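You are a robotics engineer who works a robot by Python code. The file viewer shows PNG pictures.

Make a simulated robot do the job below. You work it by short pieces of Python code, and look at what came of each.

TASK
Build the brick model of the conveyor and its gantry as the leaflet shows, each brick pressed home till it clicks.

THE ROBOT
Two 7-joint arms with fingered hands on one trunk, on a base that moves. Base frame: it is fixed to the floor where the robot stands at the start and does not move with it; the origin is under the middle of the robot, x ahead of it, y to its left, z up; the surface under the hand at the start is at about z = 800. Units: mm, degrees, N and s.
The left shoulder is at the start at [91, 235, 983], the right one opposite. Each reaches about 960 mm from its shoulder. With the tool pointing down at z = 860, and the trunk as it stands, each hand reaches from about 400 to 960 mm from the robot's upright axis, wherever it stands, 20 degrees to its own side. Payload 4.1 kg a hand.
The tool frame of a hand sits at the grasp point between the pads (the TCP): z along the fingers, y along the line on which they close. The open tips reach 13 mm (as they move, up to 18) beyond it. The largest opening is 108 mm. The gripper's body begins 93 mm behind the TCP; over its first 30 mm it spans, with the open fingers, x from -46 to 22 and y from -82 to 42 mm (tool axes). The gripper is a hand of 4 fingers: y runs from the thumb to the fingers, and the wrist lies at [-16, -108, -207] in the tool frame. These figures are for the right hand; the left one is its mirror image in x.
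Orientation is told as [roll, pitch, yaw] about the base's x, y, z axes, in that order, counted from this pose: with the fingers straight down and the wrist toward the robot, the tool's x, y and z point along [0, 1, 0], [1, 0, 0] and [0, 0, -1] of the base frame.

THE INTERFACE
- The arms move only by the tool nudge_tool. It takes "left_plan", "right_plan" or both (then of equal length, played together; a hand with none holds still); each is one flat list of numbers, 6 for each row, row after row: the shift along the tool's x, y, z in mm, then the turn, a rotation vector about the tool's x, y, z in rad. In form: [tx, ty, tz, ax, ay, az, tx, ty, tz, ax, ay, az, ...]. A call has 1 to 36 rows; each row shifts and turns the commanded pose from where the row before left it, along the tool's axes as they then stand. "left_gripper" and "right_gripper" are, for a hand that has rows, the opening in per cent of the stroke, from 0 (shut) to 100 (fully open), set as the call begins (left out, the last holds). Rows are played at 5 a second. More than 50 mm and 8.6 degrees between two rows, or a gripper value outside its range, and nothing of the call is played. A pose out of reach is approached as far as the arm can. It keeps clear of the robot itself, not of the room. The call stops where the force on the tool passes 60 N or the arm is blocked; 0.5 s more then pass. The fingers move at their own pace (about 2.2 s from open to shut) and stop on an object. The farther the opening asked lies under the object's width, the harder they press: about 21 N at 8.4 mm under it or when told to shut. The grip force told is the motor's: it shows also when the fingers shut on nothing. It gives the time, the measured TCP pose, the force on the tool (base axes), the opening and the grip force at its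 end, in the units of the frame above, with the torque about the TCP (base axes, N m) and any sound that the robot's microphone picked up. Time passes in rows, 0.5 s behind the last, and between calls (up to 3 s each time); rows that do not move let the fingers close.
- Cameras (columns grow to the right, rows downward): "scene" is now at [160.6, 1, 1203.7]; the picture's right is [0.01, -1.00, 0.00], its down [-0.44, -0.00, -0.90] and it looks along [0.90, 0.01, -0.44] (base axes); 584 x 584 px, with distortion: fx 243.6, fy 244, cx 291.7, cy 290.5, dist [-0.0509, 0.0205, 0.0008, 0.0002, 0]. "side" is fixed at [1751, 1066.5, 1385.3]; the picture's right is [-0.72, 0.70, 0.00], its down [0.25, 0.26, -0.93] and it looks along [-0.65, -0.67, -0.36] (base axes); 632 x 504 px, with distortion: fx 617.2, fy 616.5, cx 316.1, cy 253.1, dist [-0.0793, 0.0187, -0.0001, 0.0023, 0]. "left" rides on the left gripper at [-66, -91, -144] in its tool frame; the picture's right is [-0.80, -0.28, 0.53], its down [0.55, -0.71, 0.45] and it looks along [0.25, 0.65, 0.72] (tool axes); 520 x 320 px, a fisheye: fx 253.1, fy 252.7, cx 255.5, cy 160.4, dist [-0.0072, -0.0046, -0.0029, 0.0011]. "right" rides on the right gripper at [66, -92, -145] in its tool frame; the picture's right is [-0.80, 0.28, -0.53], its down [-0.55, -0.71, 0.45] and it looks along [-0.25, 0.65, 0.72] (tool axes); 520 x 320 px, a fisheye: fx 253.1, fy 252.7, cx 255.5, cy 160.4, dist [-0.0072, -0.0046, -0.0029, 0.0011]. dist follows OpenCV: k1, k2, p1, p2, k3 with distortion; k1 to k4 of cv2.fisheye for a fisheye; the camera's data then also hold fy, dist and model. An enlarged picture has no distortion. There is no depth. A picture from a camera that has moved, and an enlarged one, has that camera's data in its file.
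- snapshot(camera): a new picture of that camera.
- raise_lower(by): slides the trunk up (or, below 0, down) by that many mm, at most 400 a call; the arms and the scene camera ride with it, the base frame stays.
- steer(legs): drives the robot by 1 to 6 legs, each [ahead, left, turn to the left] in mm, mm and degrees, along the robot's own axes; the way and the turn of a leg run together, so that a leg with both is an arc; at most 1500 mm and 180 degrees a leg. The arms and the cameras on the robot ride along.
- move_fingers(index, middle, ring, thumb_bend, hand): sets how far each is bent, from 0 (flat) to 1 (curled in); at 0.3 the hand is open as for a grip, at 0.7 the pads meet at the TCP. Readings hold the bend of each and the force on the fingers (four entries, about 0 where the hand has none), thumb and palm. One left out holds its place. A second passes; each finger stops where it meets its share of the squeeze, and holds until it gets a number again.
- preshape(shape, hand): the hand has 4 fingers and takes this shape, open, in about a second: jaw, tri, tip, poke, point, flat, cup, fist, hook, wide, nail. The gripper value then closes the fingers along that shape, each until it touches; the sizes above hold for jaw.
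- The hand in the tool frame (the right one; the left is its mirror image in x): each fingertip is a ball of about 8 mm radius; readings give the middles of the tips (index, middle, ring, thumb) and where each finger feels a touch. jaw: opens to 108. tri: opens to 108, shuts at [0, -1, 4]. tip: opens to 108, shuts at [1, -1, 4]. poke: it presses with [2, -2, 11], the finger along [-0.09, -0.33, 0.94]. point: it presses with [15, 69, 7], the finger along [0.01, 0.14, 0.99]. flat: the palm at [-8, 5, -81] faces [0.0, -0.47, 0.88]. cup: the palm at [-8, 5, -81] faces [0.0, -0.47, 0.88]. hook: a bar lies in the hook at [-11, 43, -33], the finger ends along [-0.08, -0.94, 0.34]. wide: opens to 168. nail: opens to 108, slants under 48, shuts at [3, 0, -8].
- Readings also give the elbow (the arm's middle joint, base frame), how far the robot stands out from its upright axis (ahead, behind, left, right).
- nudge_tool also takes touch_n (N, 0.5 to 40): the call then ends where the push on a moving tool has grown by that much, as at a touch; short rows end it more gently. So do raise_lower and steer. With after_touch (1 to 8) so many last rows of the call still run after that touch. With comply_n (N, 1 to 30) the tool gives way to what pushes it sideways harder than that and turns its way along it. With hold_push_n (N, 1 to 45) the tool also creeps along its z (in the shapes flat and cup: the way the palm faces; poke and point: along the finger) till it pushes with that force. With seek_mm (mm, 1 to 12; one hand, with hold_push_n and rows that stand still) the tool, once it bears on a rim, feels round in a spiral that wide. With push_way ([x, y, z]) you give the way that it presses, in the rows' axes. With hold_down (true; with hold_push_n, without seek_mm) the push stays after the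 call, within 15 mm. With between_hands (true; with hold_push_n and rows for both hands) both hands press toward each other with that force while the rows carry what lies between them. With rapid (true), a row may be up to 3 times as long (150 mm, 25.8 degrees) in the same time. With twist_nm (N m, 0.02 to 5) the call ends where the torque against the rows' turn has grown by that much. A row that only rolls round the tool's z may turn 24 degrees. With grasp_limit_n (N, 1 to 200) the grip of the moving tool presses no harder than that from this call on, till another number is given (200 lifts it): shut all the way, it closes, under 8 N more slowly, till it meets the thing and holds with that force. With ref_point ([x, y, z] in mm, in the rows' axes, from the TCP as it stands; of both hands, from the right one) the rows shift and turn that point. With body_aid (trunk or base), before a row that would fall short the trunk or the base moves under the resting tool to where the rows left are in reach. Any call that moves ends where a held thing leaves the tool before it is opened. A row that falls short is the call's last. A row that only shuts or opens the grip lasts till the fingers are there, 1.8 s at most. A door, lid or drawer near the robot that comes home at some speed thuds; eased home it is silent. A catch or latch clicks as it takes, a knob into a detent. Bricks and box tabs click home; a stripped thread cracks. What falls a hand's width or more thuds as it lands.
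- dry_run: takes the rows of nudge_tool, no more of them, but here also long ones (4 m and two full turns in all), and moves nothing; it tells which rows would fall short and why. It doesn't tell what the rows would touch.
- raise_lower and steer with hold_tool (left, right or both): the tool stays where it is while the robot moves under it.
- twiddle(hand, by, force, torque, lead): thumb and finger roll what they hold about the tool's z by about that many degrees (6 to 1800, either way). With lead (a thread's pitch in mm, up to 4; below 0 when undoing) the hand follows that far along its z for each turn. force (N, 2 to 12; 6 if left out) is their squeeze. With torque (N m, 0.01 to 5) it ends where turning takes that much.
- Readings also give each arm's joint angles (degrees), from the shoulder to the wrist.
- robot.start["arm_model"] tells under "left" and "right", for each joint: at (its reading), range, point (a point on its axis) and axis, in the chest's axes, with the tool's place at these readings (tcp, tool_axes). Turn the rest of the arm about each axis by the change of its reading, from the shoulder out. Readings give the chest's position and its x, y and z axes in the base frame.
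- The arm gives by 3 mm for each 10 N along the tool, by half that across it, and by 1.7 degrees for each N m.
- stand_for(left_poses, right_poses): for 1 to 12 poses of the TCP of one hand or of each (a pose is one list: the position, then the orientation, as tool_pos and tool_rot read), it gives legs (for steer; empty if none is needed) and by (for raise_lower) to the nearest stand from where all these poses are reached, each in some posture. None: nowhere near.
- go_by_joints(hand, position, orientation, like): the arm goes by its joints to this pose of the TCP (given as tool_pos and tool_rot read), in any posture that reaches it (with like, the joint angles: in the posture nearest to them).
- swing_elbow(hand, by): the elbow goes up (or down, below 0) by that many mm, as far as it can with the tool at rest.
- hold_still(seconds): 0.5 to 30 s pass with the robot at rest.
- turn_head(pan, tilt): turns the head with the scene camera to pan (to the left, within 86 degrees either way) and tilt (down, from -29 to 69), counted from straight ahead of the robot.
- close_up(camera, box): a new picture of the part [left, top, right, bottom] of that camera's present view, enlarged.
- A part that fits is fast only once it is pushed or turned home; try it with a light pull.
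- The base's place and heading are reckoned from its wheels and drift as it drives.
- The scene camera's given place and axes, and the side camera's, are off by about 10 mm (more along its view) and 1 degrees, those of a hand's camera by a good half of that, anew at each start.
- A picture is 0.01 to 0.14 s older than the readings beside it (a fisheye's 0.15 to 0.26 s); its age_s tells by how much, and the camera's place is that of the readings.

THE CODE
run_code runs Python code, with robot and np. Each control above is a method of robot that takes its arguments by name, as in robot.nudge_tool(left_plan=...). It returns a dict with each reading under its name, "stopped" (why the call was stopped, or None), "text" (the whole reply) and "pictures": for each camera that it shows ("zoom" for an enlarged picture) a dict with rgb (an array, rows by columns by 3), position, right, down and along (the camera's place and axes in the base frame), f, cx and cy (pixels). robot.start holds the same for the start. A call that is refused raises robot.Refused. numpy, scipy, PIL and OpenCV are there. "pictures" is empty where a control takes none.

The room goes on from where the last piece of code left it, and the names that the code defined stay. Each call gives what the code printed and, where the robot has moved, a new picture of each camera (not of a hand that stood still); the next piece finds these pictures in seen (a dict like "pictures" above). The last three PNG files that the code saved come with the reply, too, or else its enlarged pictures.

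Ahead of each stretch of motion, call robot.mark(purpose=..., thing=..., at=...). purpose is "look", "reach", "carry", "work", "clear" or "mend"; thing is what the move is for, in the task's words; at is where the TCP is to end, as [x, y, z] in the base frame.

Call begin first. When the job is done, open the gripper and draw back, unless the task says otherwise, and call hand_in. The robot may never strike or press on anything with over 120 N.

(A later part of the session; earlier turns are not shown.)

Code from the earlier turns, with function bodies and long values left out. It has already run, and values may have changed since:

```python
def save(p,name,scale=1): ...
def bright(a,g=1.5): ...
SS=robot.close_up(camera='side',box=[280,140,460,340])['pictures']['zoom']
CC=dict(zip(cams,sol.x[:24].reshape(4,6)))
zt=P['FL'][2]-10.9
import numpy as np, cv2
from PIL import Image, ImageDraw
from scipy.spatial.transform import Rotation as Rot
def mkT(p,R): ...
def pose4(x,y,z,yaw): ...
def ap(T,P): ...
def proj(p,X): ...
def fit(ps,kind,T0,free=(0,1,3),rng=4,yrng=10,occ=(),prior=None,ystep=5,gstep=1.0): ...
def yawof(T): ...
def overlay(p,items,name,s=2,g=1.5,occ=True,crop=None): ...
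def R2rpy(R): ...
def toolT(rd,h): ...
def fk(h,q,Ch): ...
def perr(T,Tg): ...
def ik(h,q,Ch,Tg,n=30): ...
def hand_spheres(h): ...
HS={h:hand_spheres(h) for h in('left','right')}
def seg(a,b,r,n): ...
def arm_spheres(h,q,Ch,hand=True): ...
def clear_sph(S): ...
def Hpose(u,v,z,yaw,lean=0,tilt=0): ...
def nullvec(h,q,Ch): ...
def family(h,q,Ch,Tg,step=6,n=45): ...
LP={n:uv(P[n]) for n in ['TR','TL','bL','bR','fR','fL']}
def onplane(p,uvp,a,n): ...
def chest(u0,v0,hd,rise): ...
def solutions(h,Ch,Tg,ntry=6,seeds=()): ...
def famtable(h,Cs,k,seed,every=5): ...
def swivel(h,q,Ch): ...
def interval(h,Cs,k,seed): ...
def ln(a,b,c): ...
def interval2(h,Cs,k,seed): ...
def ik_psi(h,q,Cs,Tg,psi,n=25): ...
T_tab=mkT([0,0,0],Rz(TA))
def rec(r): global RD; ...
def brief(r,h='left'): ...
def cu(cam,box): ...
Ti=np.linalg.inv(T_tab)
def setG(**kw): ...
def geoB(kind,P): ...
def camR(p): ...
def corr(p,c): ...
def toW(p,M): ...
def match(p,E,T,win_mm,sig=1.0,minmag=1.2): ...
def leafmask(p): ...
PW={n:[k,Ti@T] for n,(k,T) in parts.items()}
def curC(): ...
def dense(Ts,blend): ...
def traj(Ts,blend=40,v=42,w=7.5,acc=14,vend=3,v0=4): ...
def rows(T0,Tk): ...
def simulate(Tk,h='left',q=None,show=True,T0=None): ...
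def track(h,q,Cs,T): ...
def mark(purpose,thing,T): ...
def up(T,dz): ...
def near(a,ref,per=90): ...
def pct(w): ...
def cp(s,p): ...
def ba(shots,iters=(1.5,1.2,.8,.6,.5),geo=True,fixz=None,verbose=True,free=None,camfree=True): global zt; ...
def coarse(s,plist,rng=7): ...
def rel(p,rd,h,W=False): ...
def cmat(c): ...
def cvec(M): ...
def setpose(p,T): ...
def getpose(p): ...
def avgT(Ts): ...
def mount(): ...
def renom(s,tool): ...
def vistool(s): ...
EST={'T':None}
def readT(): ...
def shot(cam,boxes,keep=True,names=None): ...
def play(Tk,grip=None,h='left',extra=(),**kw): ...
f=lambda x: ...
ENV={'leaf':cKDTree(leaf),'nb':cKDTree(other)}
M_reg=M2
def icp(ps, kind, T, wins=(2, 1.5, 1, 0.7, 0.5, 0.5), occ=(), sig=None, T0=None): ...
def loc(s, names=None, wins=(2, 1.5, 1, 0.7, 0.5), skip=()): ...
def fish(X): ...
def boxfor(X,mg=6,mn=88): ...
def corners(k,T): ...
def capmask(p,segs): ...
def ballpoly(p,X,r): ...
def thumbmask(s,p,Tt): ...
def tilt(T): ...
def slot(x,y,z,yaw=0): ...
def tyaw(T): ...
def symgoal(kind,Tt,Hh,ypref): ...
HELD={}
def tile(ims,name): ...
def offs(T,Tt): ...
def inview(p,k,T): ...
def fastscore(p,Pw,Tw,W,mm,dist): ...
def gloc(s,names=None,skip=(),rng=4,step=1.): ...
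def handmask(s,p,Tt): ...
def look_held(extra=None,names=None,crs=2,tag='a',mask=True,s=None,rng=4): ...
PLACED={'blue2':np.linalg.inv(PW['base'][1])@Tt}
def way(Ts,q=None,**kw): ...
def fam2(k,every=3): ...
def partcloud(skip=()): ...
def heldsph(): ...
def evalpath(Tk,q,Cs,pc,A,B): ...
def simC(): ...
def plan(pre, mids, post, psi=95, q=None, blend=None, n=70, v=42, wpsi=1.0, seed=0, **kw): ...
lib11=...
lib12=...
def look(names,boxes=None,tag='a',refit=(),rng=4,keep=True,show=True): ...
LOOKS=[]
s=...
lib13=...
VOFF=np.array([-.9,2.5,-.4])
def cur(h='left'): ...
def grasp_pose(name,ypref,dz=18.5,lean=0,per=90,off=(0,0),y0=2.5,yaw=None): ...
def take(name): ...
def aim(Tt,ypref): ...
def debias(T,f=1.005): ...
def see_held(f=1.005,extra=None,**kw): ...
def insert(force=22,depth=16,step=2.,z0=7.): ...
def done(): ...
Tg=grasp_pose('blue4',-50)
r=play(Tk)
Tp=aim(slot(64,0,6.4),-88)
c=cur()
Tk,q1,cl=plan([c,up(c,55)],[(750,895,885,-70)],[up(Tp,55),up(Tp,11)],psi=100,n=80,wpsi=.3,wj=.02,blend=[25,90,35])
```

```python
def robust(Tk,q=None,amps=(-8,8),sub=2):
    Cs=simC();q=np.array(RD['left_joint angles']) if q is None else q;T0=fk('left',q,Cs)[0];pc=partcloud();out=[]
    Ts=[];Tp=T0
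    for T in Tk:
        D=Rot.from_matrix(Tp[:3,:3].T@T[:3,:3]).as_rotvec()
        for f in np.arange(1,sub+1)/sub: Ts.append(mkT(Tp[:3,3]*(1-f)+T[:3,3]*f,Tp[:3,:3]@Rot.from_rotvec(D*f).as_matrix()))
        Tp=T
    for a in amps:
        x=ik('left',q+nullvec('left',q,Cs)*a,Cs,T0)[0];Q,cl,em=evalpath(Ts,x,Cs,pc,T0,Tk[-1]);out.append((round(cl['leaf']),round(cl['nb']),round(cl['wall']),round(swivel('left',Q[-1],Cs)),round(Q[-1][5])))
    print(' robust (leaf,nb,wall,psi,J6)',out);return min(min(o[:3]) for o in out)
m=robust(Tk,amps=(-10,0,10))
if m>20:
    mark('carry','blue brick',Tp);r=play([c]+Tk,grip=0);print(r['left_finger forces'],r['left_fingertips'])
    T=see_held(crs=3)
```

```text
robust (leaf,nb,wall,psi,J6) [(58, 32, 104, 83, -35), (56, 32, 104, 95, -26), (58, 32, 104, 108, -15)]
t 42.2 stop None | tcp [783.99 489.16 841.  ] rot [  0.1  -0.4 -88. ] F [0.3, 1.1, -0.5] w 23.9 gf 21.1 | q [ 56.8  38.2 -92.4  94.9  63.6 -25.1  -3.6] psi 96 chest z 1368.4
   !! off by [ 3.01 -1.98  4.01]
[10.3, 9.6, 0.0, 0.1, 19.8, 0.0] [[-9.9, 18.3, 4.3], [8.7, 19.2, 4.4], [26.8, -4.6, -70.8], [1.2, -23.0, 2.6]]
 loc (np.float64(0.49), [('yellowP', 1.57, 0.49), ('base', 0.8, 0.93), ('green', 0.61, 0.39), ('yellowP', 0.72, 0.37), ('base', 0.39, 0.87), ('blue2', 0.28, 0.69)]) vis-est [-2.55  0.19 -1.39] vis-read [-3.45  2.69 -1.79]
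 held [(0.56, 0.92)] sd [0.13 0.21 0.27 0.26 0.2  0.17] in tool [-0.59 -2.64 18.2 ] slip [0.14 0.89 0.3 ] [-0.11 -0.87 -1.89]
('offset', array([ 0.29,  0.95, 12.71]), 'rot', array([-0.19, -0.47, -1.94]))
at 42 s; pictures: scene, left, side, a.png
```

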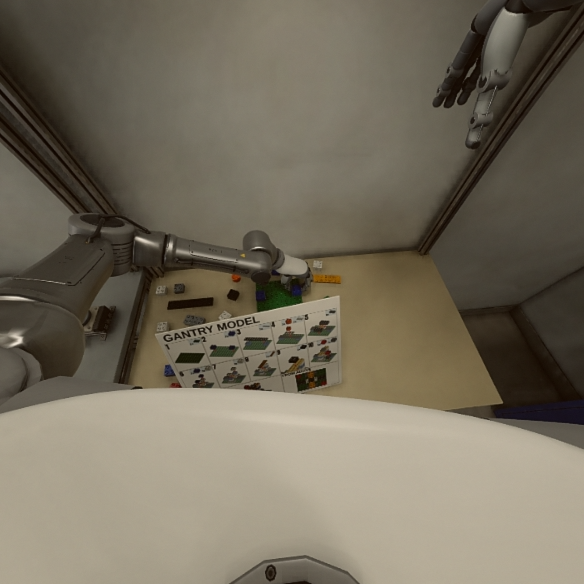

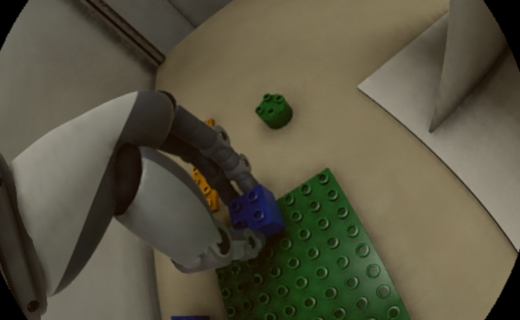

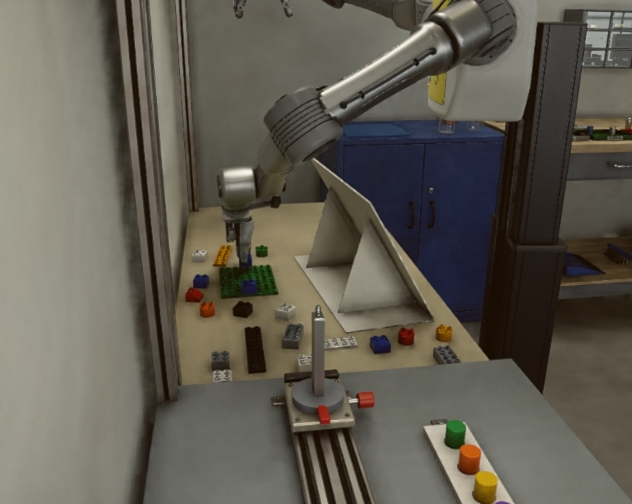

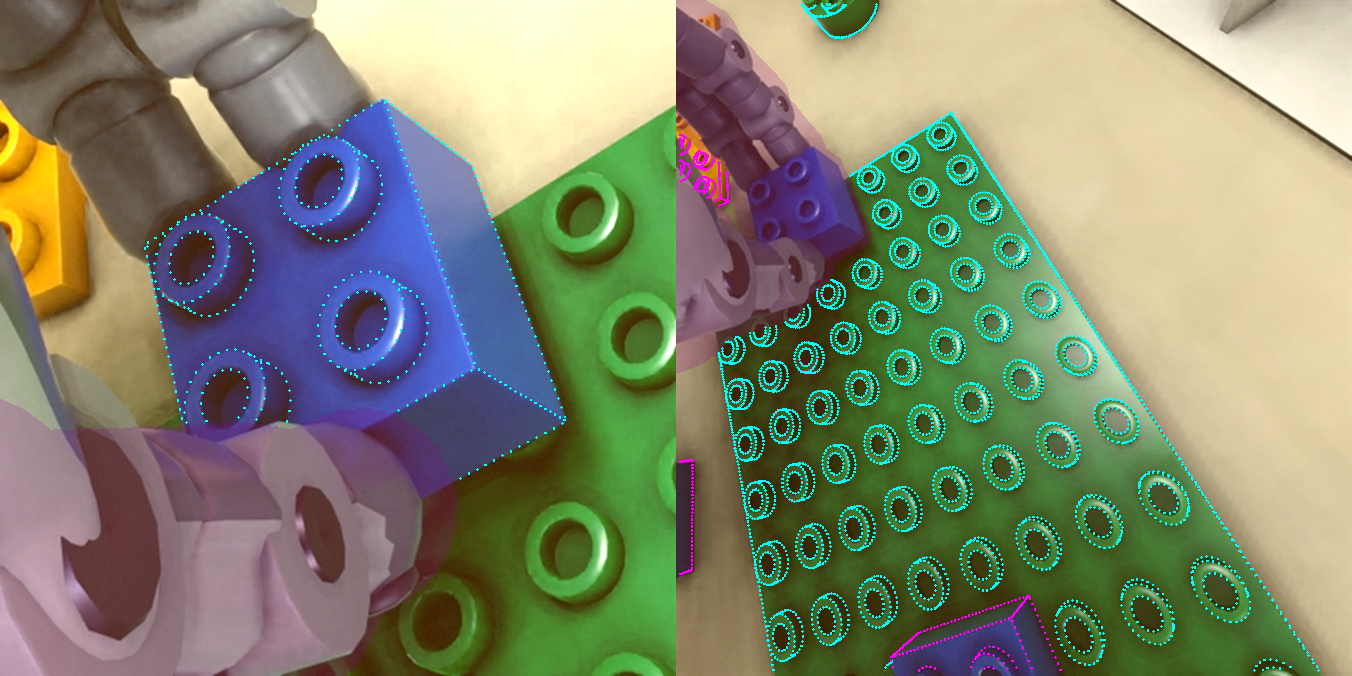

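```python
def asm(): return ['base']+list(PLACED)
T=see_held(s=HELD['s'],names=asm(),rng=2)
r=insert(22);print(r['left_finger forces'])
T=see_held(names=asm(),rng=3)
```

```text
loc (np.float64(0.5), [('base', 0.84, 0.95), ('base', 0.39, 0.87), ('blue2', 0.29, 0.67)]) vis-est [ 0.   -0.03 -0.02] vis-read [-3.45  2.66 -1.82]
 held [(0.56, 0.92)] sd [0.13 0.21 0.27 0.26 0.2  0.17] in tool [-0.59 -2.64 18.2 ] slip [0.44 0.35 0.8 ] [-0. -0. -0.]
('offset', array([ 0.28,  0.97, 12.69]), 'rot', array([-0.14, -0.53, -1.95]))
t 45.0 stop stopped in row 12 (left hand): the force on the tool changed by as much as was asked; the commanded pose now lies on the row's line, as far along as the tool got | tcp [784.45 486.43 829.7 ] rot [ -0.1  -0.8 -86.3] F [0.7, -0.3, 1.5] w 23.9 gf 20.7 | q [ 55.   37.3 -91.5  93.3  61.6 -24.7  -2.2] psi 94 chest z 1368.2
   > stopped in row 12 (left hand): the force on the tool changed by as much as was asked; the commanded pose now lies on the row's line, as far along as the tool got
[10.6, 9.5, 0.0, 0.0, 19.5, 0.1]
 loc (np.float64(0.49), [('base', 0.85, 0.94), ('base', 0.4, 0.86), ('blue2', 0.42, 0.56)]) vis-est [-1.26  1.46 -1.56] vis-read [-2.16  3.96 -1.96]
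 held [(0.58, 0.93)] sd [0.14 0.21 0.28 0.27 0.2  0.18] in tool [-0.89 -3.79 16.84] slip [1.61 0.68 2.13] [ 1.15 -0.73 -0.  ]
('offset', array([-0.19, -0.26,  2.57]), 'rot', array([ 1.23, -0.86, -0.09]))
at 45 s; pictures: scene, left, side, a.png
```

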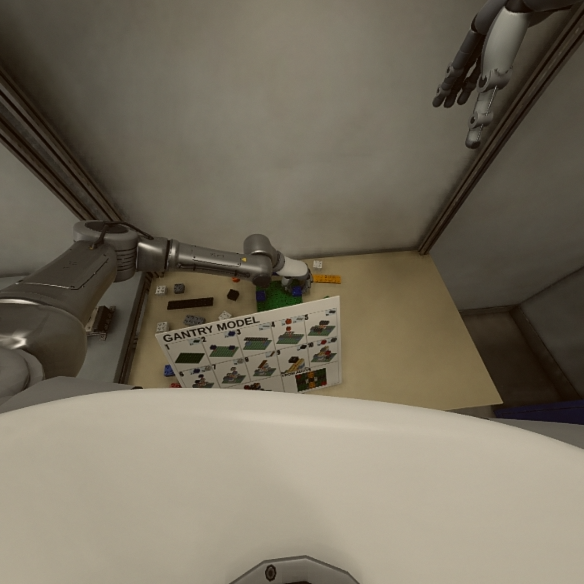

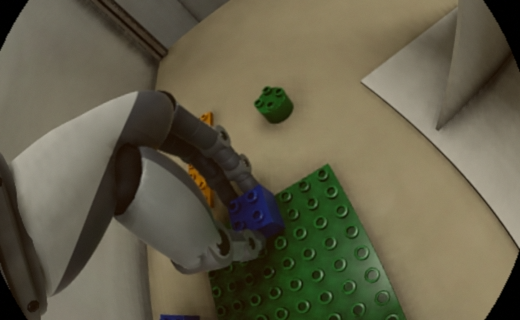

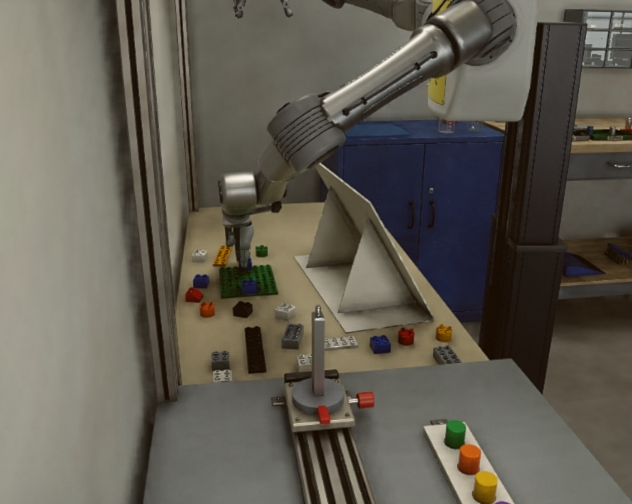

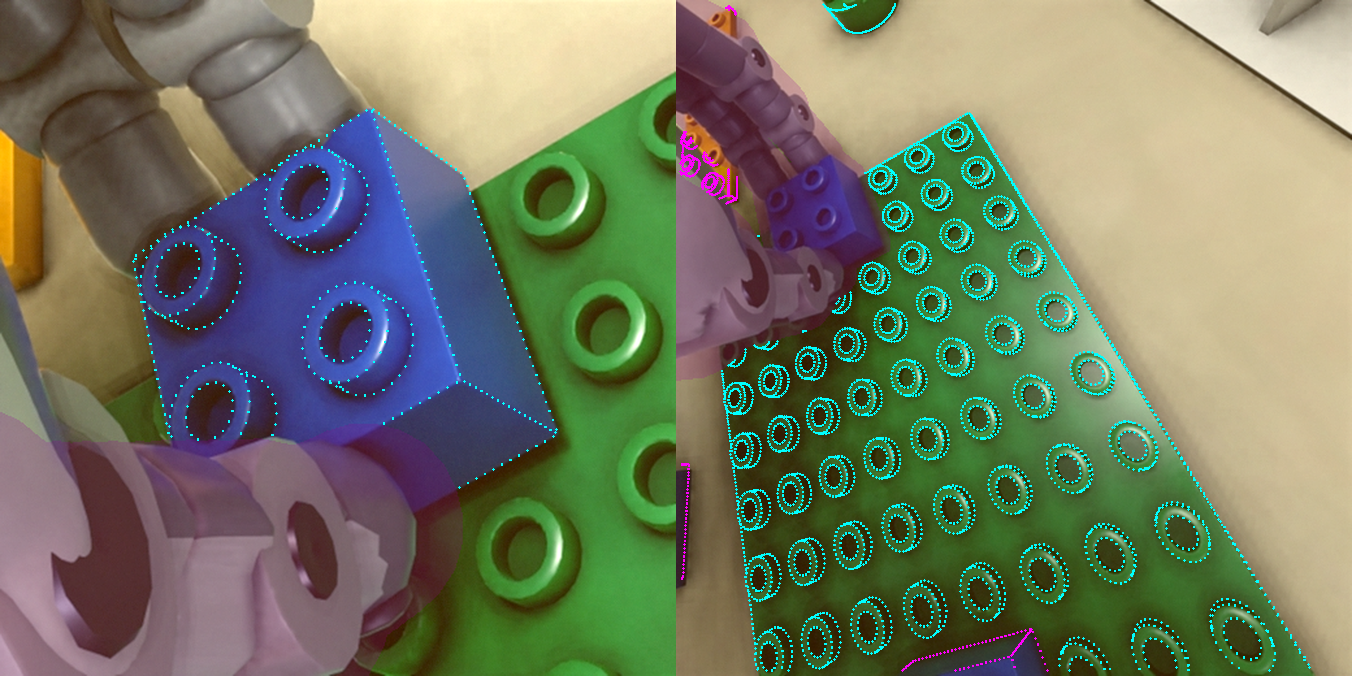

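```python
r=play([cur()]*5,hold_push_n=28);print(r['left_finger forces'],r['left_fingertips'],r.get('left_mean force'))
T=see_held(names=asm(),rng=3)
p=cu('side',[205,245,310,329]);save(bright(p['rgb'],1.8),'b.png',2)
```

```text
t 46.6 stop None | tcp [784.01 486.36 824.  ] rot [  0.1  -0.9 -86.3] F [-0.4, 3.4, 25.0] w 26.2 gf 21.4 | q [ 54.6  36.4 -91.7  91.6  62.2 -23.8  -3.2] psi 94 chest z 1371.2
   > heard: click
[10.6, 11.1, 0.0, 0.0, 27.3, 0.1] [[-10.6, 17.7, 4.0], [10.2, 18.0, 3.3], [26.8, -4.6, -70.8], [2.9, -23.7, 2.6]] [0.11, 2.49, 18.2]
 loc (np.float64(0.51), [('base', 0.96, 0.93), ('base', 0.39, 0.87)]) vis-est [-1.06  1.24 -1.96] vis-read [-1.96  3.74 -2.36]
 held [(0.57, 0.93)] sd [0.16 0.25 0.3  0.28 0.2  0.18] in tool [-0.78 -4.1  13.75] slip [0.85 0.32 3.86] [-0.83  0.61 -0.17]
('offset', array([-0.17, -0.18, -0.43]), 'rot', array([ 0.13, -0.06, -0.01]))
at 47 s; pictures: scene, left, side, a.png, b.png
```

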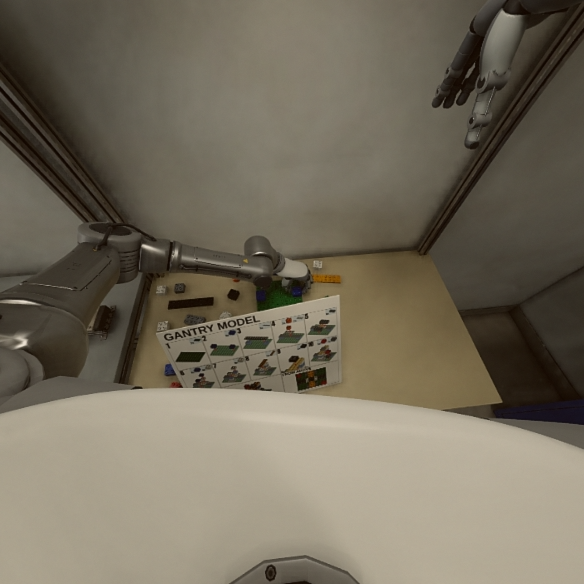

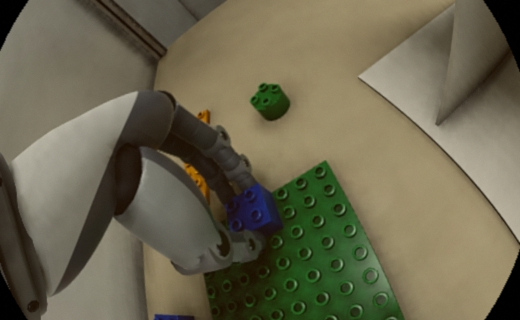

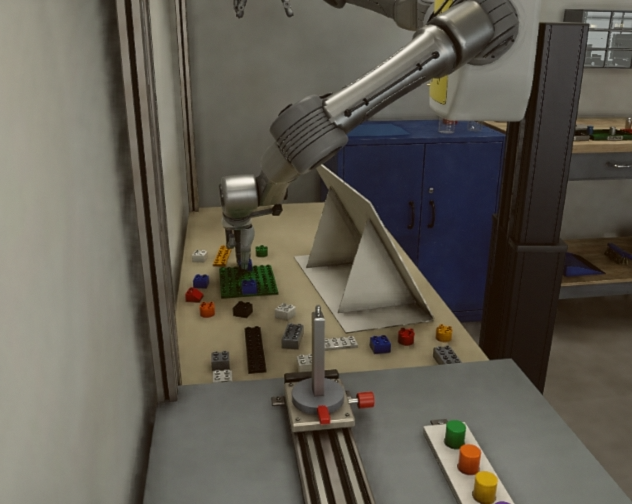

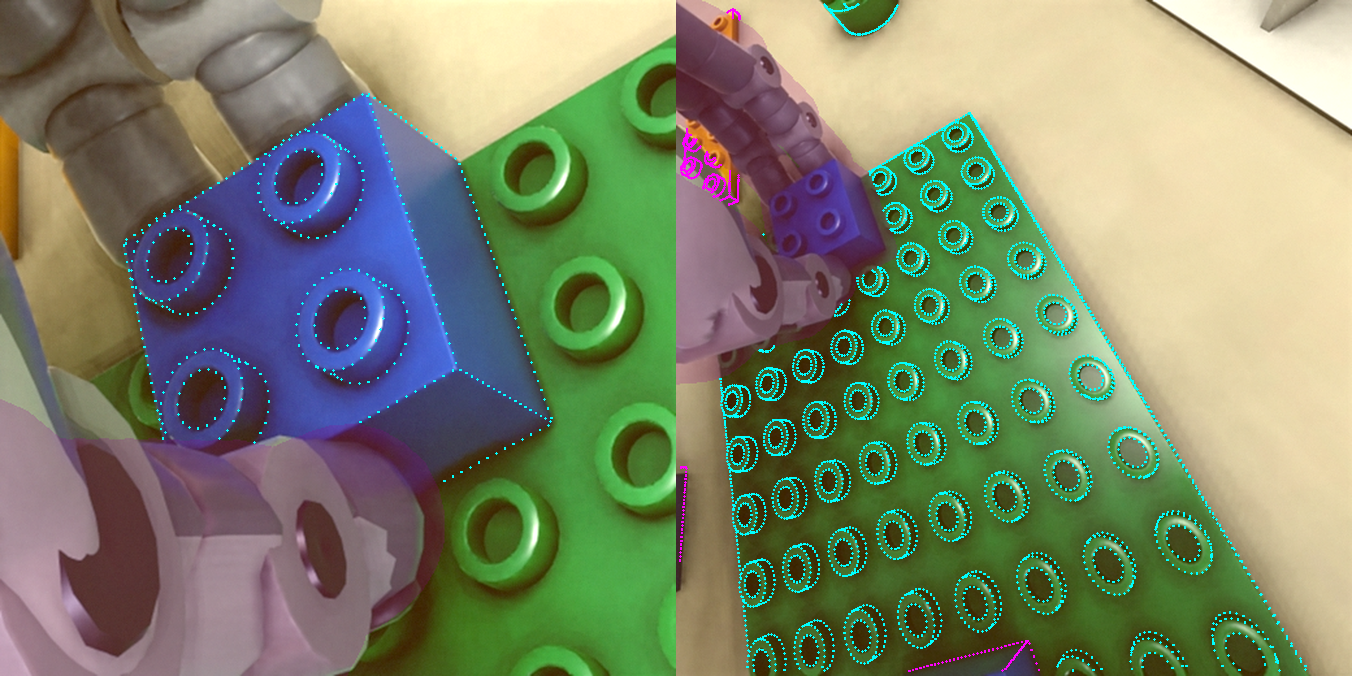

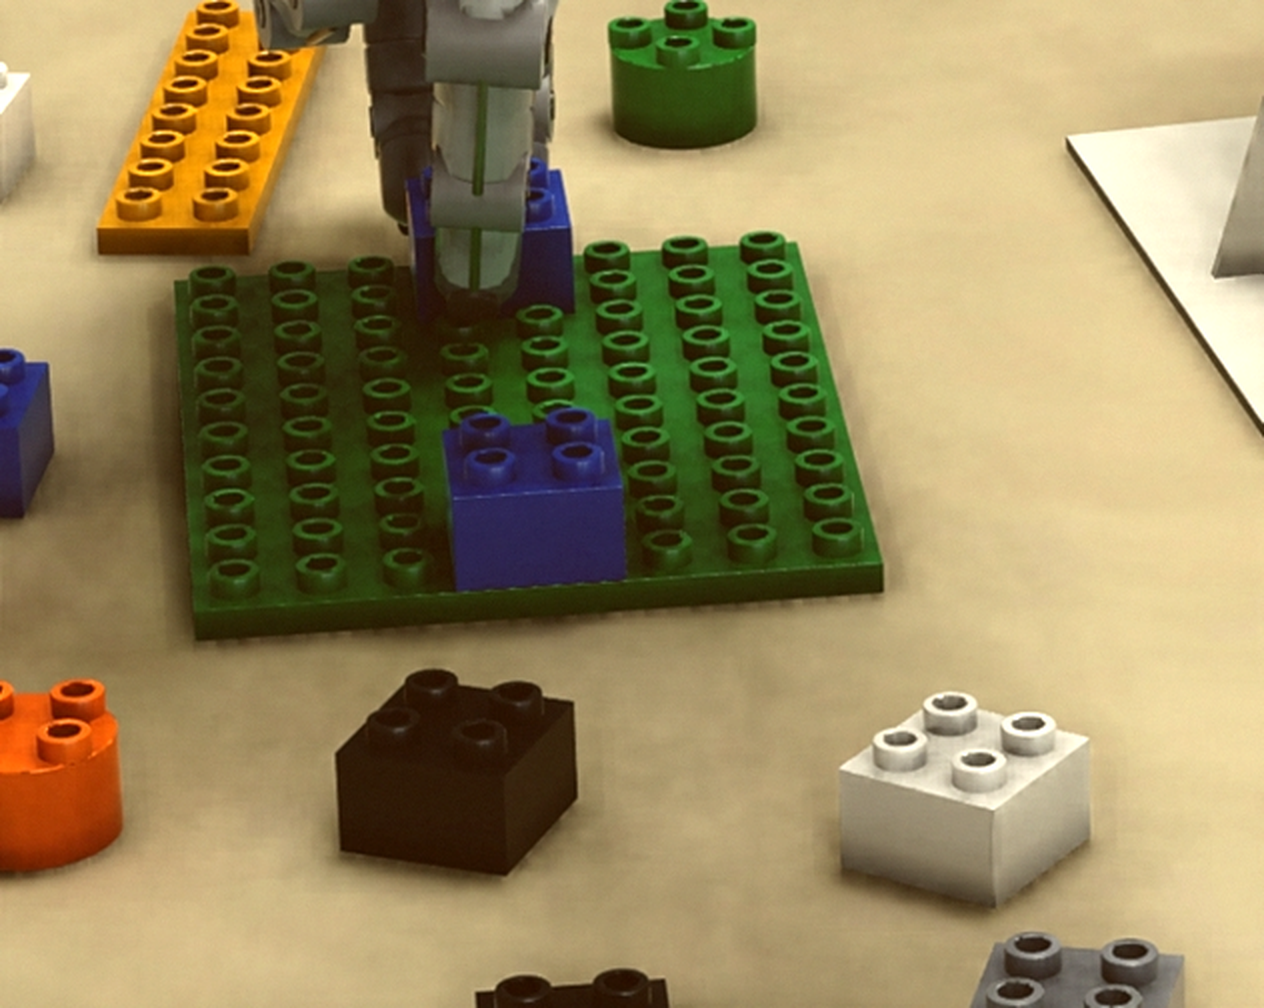

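```python
Hl=dict(HELD);done()
# refresh the base plate's place against the loose parts
def rebase(s,rng=3):
    loose=[n for n in PW if n not in asm()];c0=s['c'].copy();a=gloc(s,names=asm(),rng=rng);A=getpose(cp(s,s['pics'][0]));b=gloc(s,names=loose,rng=rng);B=getpose(cp(s,s['pics'][0]))
    D=B@np.linalg.inv(A);Tb=D@PW['base'][1];print(' base moved',(Tb-PW['base'][1])[:3,3],round(yawof(Tb)-yawof(PW['base'][1]),2),'tilt',tilt(Tb),a[0],b)
    return pose4(Tb[0,3],Tb[1,3],zt,yawof(Tb))
def setbase(Tb):
    PW['base'][1]=Tb
    for n,T in PLACED.items(): PW[n][1]=Tb@T
SD=dict(cam='side',pics=[corr(toW(corr(cu('side',b),CC['side']),M_reg@Ti),-0*CC['side']) for b in ([175,235,305,339],[190,295,340,415])],c=np.zeros(6),names=None)
CC['side0']=np.zeros(6);SD['cam']='side0';SD['tool']=pose4(780,600,zt+20,0)
_vt=vistool
def vistool(s): return s['tool'] if s['cam']=='side0' else _vt(s)
Tb=rebase(SD,rng=3);SIDEC=SD['c'].copy();print(SIDEC)
tile([overlay(cp(SD,q),list(PW.values()),None,s=1.4,g=1.7) for q in SD['pics'][:1]],'a.png')
Cs=simC();k,T=PW['blackP'];Tpk=Hpose(T[0,3],T[1,3]+0,zt+11,near(yawof(T),0));Tpl=Hpose(779,557,zt+25.6+11,2)
for psi in(120,130,140,148):
    q,e=ik_psi('left',np.array([30,65,-90,110,0,-50,110.]),Cs,up(Tpk,35),psi);print(psi,q.round(),e)
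    Tk=traj([up(Tpk,35),Tpk],blend=10);Q,_=simulate(Tk,q=q,show=False);_,q2=way([Tpk,up(Tpk,60),up(Tpl,35),Tpl],q=Q[-1],blend=25)
```

```text
base moved [ 0.53 -2.16 -0.28] -0.17 tilt [-0.13  0.06] 0.42 (np.float64(0.46), [('white1', 0.35, 0.77), ('blue1', 0.28, 0.78), ('green', 0.43, 0.75), ('orange', 0.42, 0.8), ('black', 0.31, 0.65), ('white2', 0.32, 0.87), ('greyL1', 0.3, 0.86), ('blackP', 0.26, 0.79), ('yellowP', 0.33, 0.69), ('slope', 0.25, 0.76), ('orange', 0.41, 0.74), ('black', 0.28, 0.66), ('white2', 0.35, 0.81), ('grey', 0.24, 0.81), ('white3', 0.31, 0.74), ('white4', 0.28, 0.56), ('greyL1', 0.29, 0.85), ('blackP', 0.29, 0.8), ('whiteP', 0.34, 0.69), ('slope', 0.1, 0.94)])
[ 0.62  0.88  2.79 -0.   -0.    0.  ]
120 [ 39.  75. -98. 108.  -7. -43. 117.] 0.0011372521005389574
sim n 13 err 0.0 worst {'leaf': (-7, 9), 'nb': (113, 1), 'wall': (118, 12)} q [ 51.  36. -98. 104.  11. -77. 116.] psi [120, 118, 109, 99, 91, 86, 86, 86] maxdq 6.0
130 [  52.   74. -116.  107.  -12.  -42.  131.] 3.1008298633865e-05
sim n 13 err 0.0 worst {'leaf': (-2, 9), 'nb': (113, 1), 'wall': (118, 12)} q [  62.   35. -112.  105.   15.  -73.  129.] psi [130, 128, 120, 112, 105, 101, 101, 101] maxdq 6.0
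140 [  62.   71. -130.  106.  -16.  -42.  142.] 0.0020055611971332675
sim n 13 err 0.0 worst {'leaf': (3, 9), 'nb': (113, 1), 'wall': (118, 12)} q [  70.   32. -123.  105.   18.  -69.  139.] psi [140, 137, 131, 124, 117, 113, 113, 113] maxdq 5.0
148 [  71.   67. -142.  105.  -20.  -43.  153.] 0.00010151631337722526
sim n 13 err 0.0 worst {'leaf': (10, 9), 'nb': (113, 1), 'wall': (118, 12)} q [  78.   28. -132.  105.   20.  -65.  148.] psi [149, 146, 141, 134, 128, 125, 124, 124] maxdq 5.0
at 47 s; pictures: a.png
```

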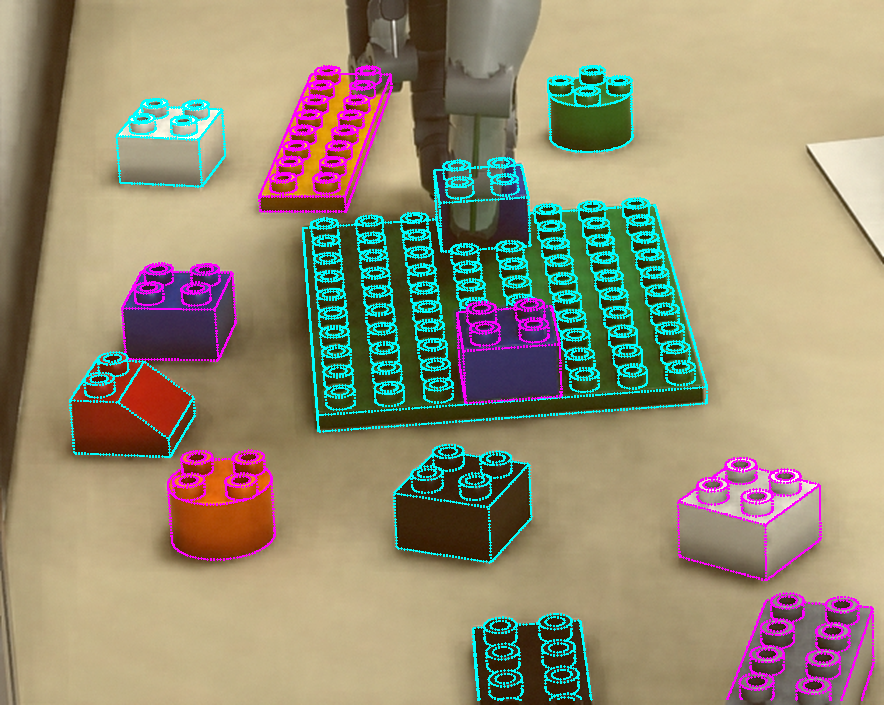

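```python
setbase(Tb)
def sideW(p): return corr(corr(toW(corr(p,CC['side']),M_reg@Ti),np.zeros(6)),SIDEC)
SSw=sideW(SS)
SC=toW(corr(cu('scene',[150,250,350,400]),CC['scene']),Ti)
sS=dict(cam='side0',pics=[SC],c=np.zeros(6),names=None,tool=pose4(780,600,zt+20,0));SC['mask']=leafmask(SC)
print(gloc(sS,rng=9,step=1.5),sS['c'])
SCw=cp(sS,SC);im=overlay(SCw,list(PW.values()),None,s=2);d=ImageDraw.Draw(im)
LPw={n:ap(M_reg,v) for n,v in LP.items()}
d.line([tuple(x) for x in proj(SCw,[LPw['bR'],LPw['TR'],LPw['TL'],LPw['bL']])*2],fill='red');im.save('a.png')
SA=sideW(cu('side',[200,90,400,250]));im=overlay(SA,[],None,s=2);d=ImageDraw.Draw(im)
d.line([tuple(x) for x in proj(SA,[LPw['bR'],LPw['TR'],LPw['TL'],LPw['bL']])*2],fill='red')
def arm_spheres(h,q,Ch,hand=True):
    T,p,a,_=fk(h,q,Ch);sg=-1 if h=='right' else 1;w=sg*a[5]
    S=[seg(p[1],p[3],55,7),seg(p[3]-a[3]*25,p[3]+a[3]*25,60,2),seg(p[3],p[4],50,3),seg(p[4]+w*15,p[5]+w*70,36,10),
       seg(p[5]-w*3,p[5]+w*25,40,2),seg(p[5]+w*50,p[5]+w*78,36,3),seg(p[5],p[6]+a[6]*22,37,4)]
    if hand: S.append(np.c_[ap(T,HS[h][:,:3]),HS[h][:,3]])
    return np.vstack(S)
for s_ in arm_spheres('left',np.array(RD['left_joint angles']),simC(),False): d.line([tuple(x) for x in ballpoly(SA,s_[:3],s_[3])*2],fill='cyan')
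im.save('b.png');print(LPw)
```

```text
(np.float64(0.28), [('white1', 0.32, 0.61), ('black', 0.38, 0.58), ('white2', 0.31, 0.66), ('grey', 0.26, 0.61), ('white3', 0.36, 0.65), ('white4', 0.33, 0.61), ('greyL1', 0.37, 0.54), ('blackP', 0.28, 0.48), ('yellowP', 0.36, 0.56), ('base', 0.51, 0.39), ('blue3', 0.35, 0.81), ('blue2', 0.45, 0.59), ('blue4', 0.43, 0.52)]) [-0.6   1.31 -0.42 -0.   -0.    0.  ]
{'TR': array([ 614.65,  411.06, 1067.29]), 'TL': array([ 558.13,  828.19, 1067.85]), 'bL': array([407.97, 805.42, 807.78]), 'bR': array([464.9 , 388.95, 807.57]), 'fR': array([655.5 , 416.63, 804.47]), 'fL': array([597.14, 829.95, 803.61])}
at 47 s; pictures: a.png, b.png
```

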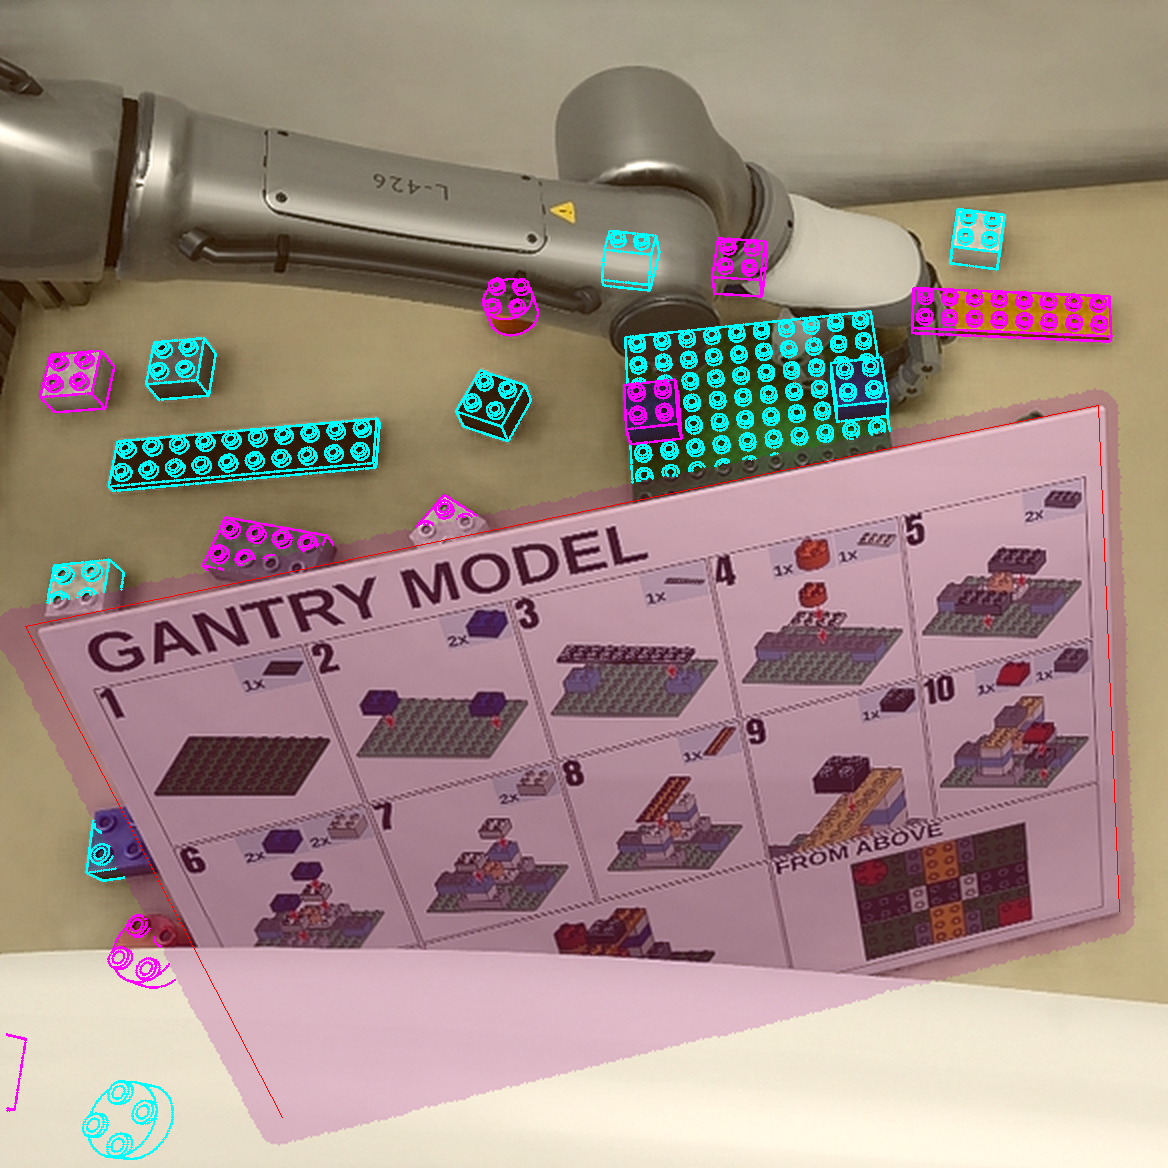

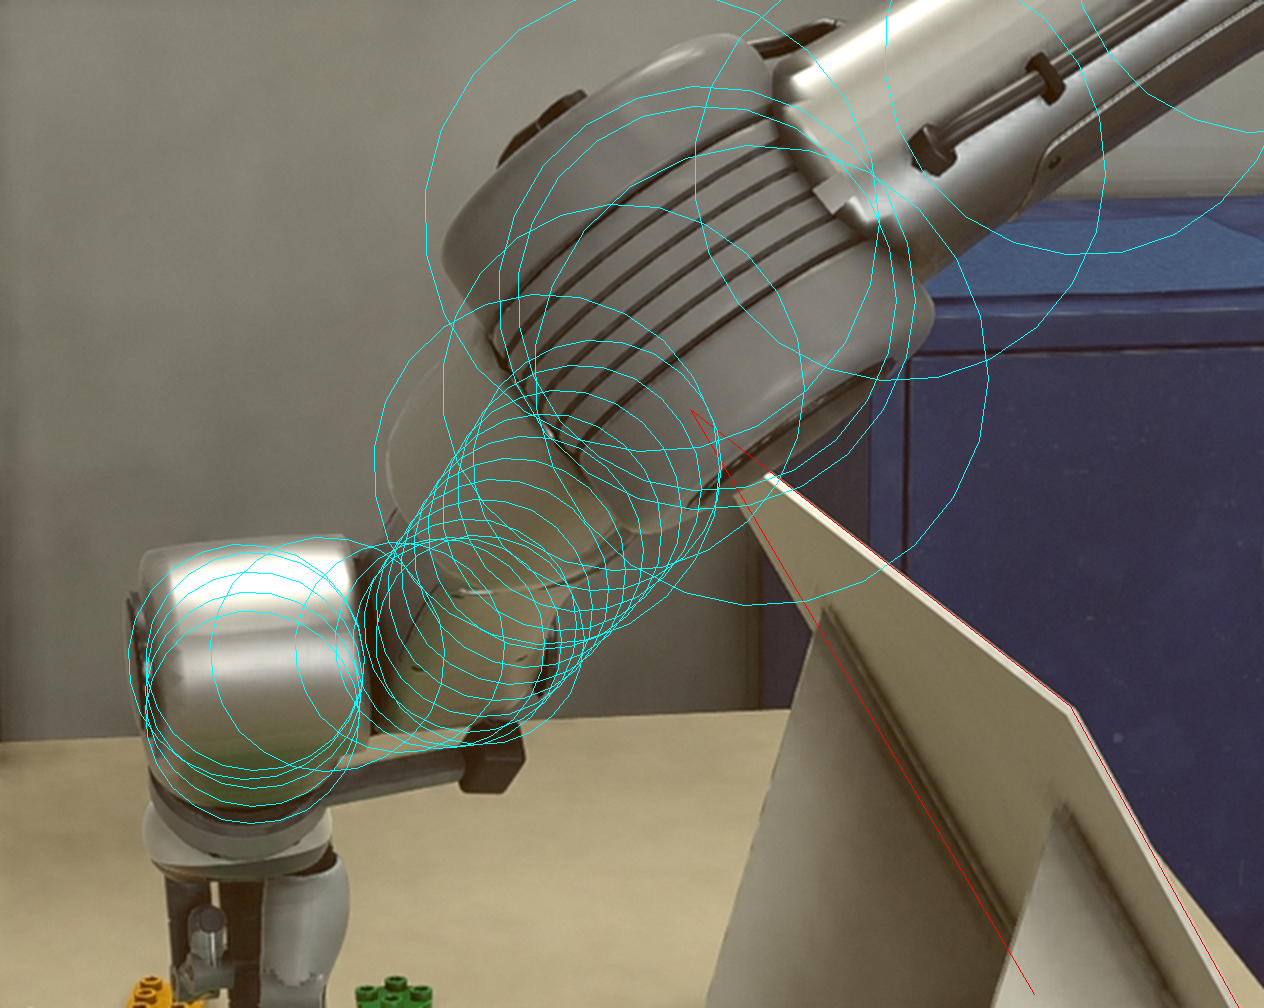

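```python
Tpl=Hpose(779.6,555.5,zt+25.6+11,2);c=cur()
for psi in(135,142,148):
    q,e=ik_psi('left',np.array([30,65,-90,110,0,-50,110.]),Cs,up(Tpk,35),psi);print(psi,q.round(),e)
    Tk=traj([up(Tpk,35),Tpk],blend=10);Q,_=simulate(Tk,q=q,show=False);Tk=traj([Tpk,up(Tpk,45),up(Tpl,20),Tpl],blend=15);Q,_=simulate(Tk,q=Q[-1])
    print('   ',[round(clear_sph(arm_spheres('left',x,Cs))['leaf']) for x in Q])
    S=arm_spheres('left',Q[-1],Cs);dd=ENV['leaf'].query(S[:,:3])[0]-S[:,3];i=np.argsort(dd)[:3];print('   ',i,dd[i].round(),S[i].round().tolist())
    # joint way from the lifted pose
    Qa,_=simulate(traj([c,up(c,45)]),show=False);print('   joint way',[(fk('left',x,Cs)[0][:3,3].round().tolist(),round(min(clear_sph(arm_spheres('left',x,Cs)).values()))) for x in np.linspace(Qa[-1],q,6)])
```

```text
135 [  58.   72. -124.  106.  -14.  -42.  137.] 0.0008784124701144245
sim n 12 err 0.0 worst {'leaf': (16, 9), 'nb': (113, 0), 'wall': (117, 6)} q [  67.   33. -118.  105.   17.  -71.  134.] psi [136, 132, 124, 117, 110, 107, 107] maxdq 5.0
    [92, 87, 68, 49, 39, 34, 29, 24, 20, 16, 21, 25]
    [26 20 21] [25. 27. 27.] [[624.0, 620.0, 1011.0, 36.0], [636.0, 633.0, 1030.0, 36.0], [629.0, 615.0, 1014.0, 36.0]]
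   joint way [([782.0, 490.0, 867.0], 86), ([797.0, 582.0, 843.0], 93), ([805.0, 667.0, 831.0], 80), ([806.0, 745.0, 829.0], 77), ([797.0, 814.0, 834.0], 87), ([779.0, 872.0, 847.0], 88)]
142 [  65.   70. -135.  105.  -17.  -42.  146.] 0.0011657021399647625
sim n 12 err 0.0 worst {'leaf': (20, 9), 'nb': (113, 0), 'wall': (117, 6)} q [  73.   31. -126.  105.   19.  -68.  142.] psi [143, 139, 133, 125, 119, 117, 117] maxdq 5.0
    [92, 87, 71, 55, 44, 38, 33, 28, 23, 20, 25, 29]
    [26 20 21] [29. 29. 30.] [[630.0, 628.0, 1016.0, 36.0], [642.0, 637.0, 1037.0, 36.0], [634.0, 622.0, 1019.0, 36.0]]
   joint way [([782.0, 490.0, 867.0], 86), ([796.0, 581.0, 842.0], 93), ([805.0, 667.0, 830.0], 80), ([807.0, 745.0, 828.0], 76), ([799.0, 814.0, 834.0], 89), ([779.0, 872.0, 847.0], 88)]
148 [  71.   67. -142.  105.  -20.  -43.  153.] 0.00010151631337722526
sim n 12 err 0.0 worst {'leaf': (23, 9), 'nb': (113, 0), 'wall': (117, 6)} q [  77.   28. -132.  105.   20.  -65.  148.] psi [149, 146, 139, 132, 127, 124, 124] maxdq 6.0
    [92, 87, 73, 61, 49, 43, 37, 32, 27, 23, 28, 32]
    [26 20 21] [32. 32. 33.] [[636.0, 633.0, 1020.0, 36.0], [647.0, 639.0, 1042.0, 36.0], [639.0, 626.0, 1022.0, 36.0]]
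   joint way [([782.0, 490.0, 867.0], 86), ([794.0, 580.0, 840.0], 92), ([804.0, 665.0, 827.0], 81), ([807.0, 744.0, 826.0], 76), ([800.0, 813.0, 833.0], 88), ([779.0, 872.0, 847.0], 87)]
at 47 s; pictures: none, as the robot has not moved
```

```python
lib14=r'''
def unload(F=None):
    F=RD['left_wrist_force'][2] if F is None else F;c=cur();d=max(0,F*.39)
    if d>1.2:
        EST['T']=up(c,-d);play([up(c,-d*.35),c]);EST['T']=up(c,min(1.5,d*.15))
def gojoints(Tg,q):
    Tb=Tg.copy();Tb[:3,3]-=VOFF;Tb=T_tab@Tb
    r=rec(robot.go_by_joints(hand='left',position=[float(x) for x in Tb[:3,3]],orientation=[float(x) for x in R2rpy(Tb[:3,:3])],like=[float(x) for x in q]));brief(r)
    EST['T']=Tg.copy() if r['stopped'] is None else None;return r
def jointway(qa,qb,n=12):
    Cs=simC();pc=partcloud();hs=np.vstack([HS['left'][HS['left'][:,2]>-30],heldsph()]);cl={}
    for x in np.linspace(qa,qb,n):
        c=clear_sph(arm_spheres('left',x,Cs));c['parts']=float((pc.query(ap(fk('left',x,Cs)[0],hs[:,:3]))[0]-hs[:,3]).min())
        for k,v in c.items(): cl[k]=min(cl.get(k,1e9),round(v))
    print(' joint way',cl);return cl
'''
open('lib14.py','w').write(lib14);exec(lib14)
c=cur();mark('clear','blue brick',up(c,80));unload();c=cur()
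r=play([c]+traj([c,up(c,80)],v=35,vend=8),grip=pct(46))
Th=up(Tpk,55);qh,e=ik_psi('left',np.array([65,70,-135,105,-17,-42,146.]),simC(),Th,147);print(qh,e)
cl=jointway(np.array(RD['left_joint angles']),qh)
if min(cl.values())>15:
    mark('reach','black plate',Tpk);r=gojoints(Th,qh)
    s=look(None,boxes=[boxfor(corners(*PW['blackP'])),boxfor(corners(*PW['grey'])),boxfor(corners(*PW['base']))],refit=['blackP'])
```

```text
t 47.5 stop None | tcp [785.42 486.26 824.1 ] rot [  0.2  -1.  -86.3] F [-0.1, -1.2, 5.7] w 24.6 gf 20.9 | q [ 54.3  36.9 -91.3  92.4  61.1 -24.2  -2.6] psi 94 chest z 1369.9
   !! off by [ 3.38 -3.84  2.46]
t 50.6 stop None | tcp [783.52 488.95 901.4 ] rot [  0.1  -0.9 -86.3] F [-0.7, -0.5, -0.2] w 47.4 gf 0.1 | q [ 58.4  42.8 -88.2 103.5  60.8 -30.5   2.9] psi 93 chest z 1369.5
[  71.95   69.67 -142.45  107.7   -19.38  -42.75  150.92] 8.384740215366546e-05
 joint way {'leaf': 87, 'nb': 113, 'wall': 73, 'parts': 15}
at 51 s; pictures: scene, left, side
```

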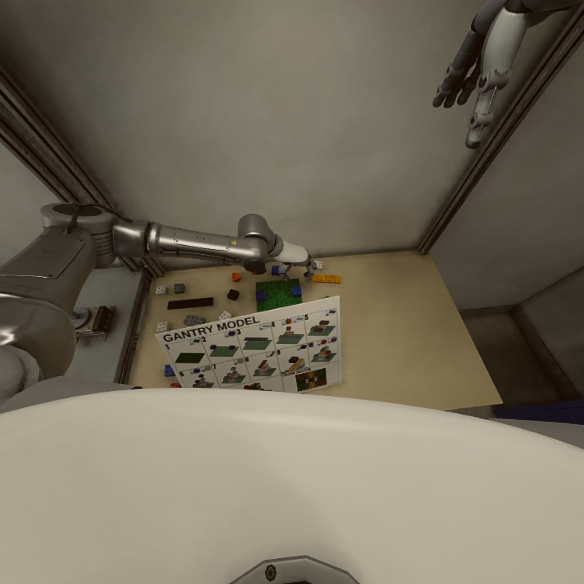

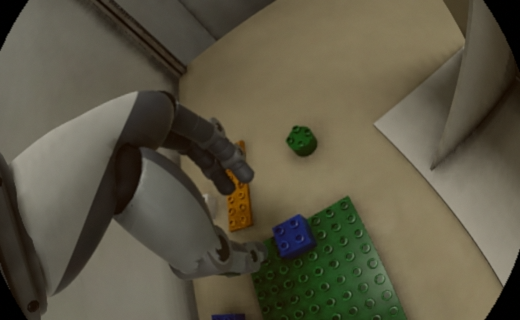

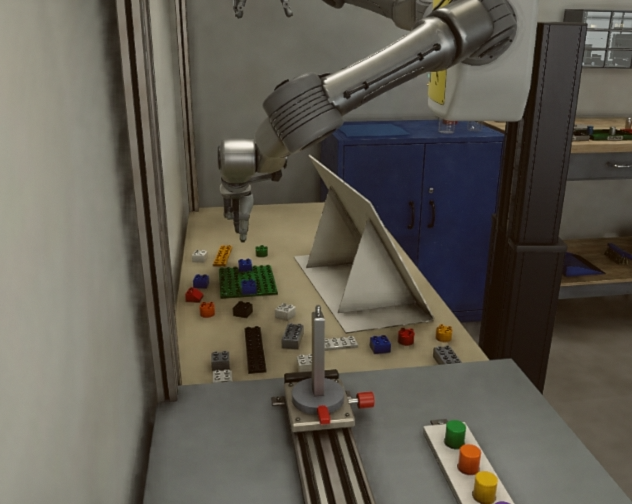

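```python
Th=up(Tpk,70);qh,e=ik_psi('left',qh,simC(),Th,146);cl=jointway(np.array(RD['left_joint angles']),qh)
if min(cl.values())>15:
    mark('reach','black plate',Tpk);r=gojoints(Th,qh)
    s=look(None,boxes=[boxfor(corners(*PW['blackP'])),boxfor(corners(*PW['grey'])),boxfor(corners(*PW['base']))],refit=['blackP'],rng=5)
```

```text
joint way {'leaf': 87, 'nb': 113, 'wall': 73, 'parts': 24}
t 54.2 stop None | tcp [779.87 869.54 882.9 ] rot [0.  0.1 0.7] F [-0.2, -0.9, 0.3] w 47.4 gf 0.1 | q [  64.9   75.3 -129.9  111.5  -13.6  -43.1  137.7] psi 137 chest z 1371.7
  refit blackP [-0.07 -0.23] -0.25 [(0.31, 0.7), (0.46, 0.79)]
 loc (np.float64(0.45), [('grey', 0.28, 0.74), ('greyL1', 0.77, 0.63), ('blackP', 0.46, 0.63), ('grey', 0.56, 0.87), ('blackP', 0.48, 0.71), ('white1', 0.59, 0.37), ('blue1', 0.65, 0.42), ('orange', 0.6, 0.54), ('black', 0.73, 0.5), ('base', 0.44, 0.79), ('slope', 0.33, 0.46), ('blue2', 0.68, 0.56)]) vis-est [ 2.54 -2.33 -0.05] vis-read [ 1.43 -0.08 -0.87]
at 54 s; pictures: scene, left, side, a.png
```

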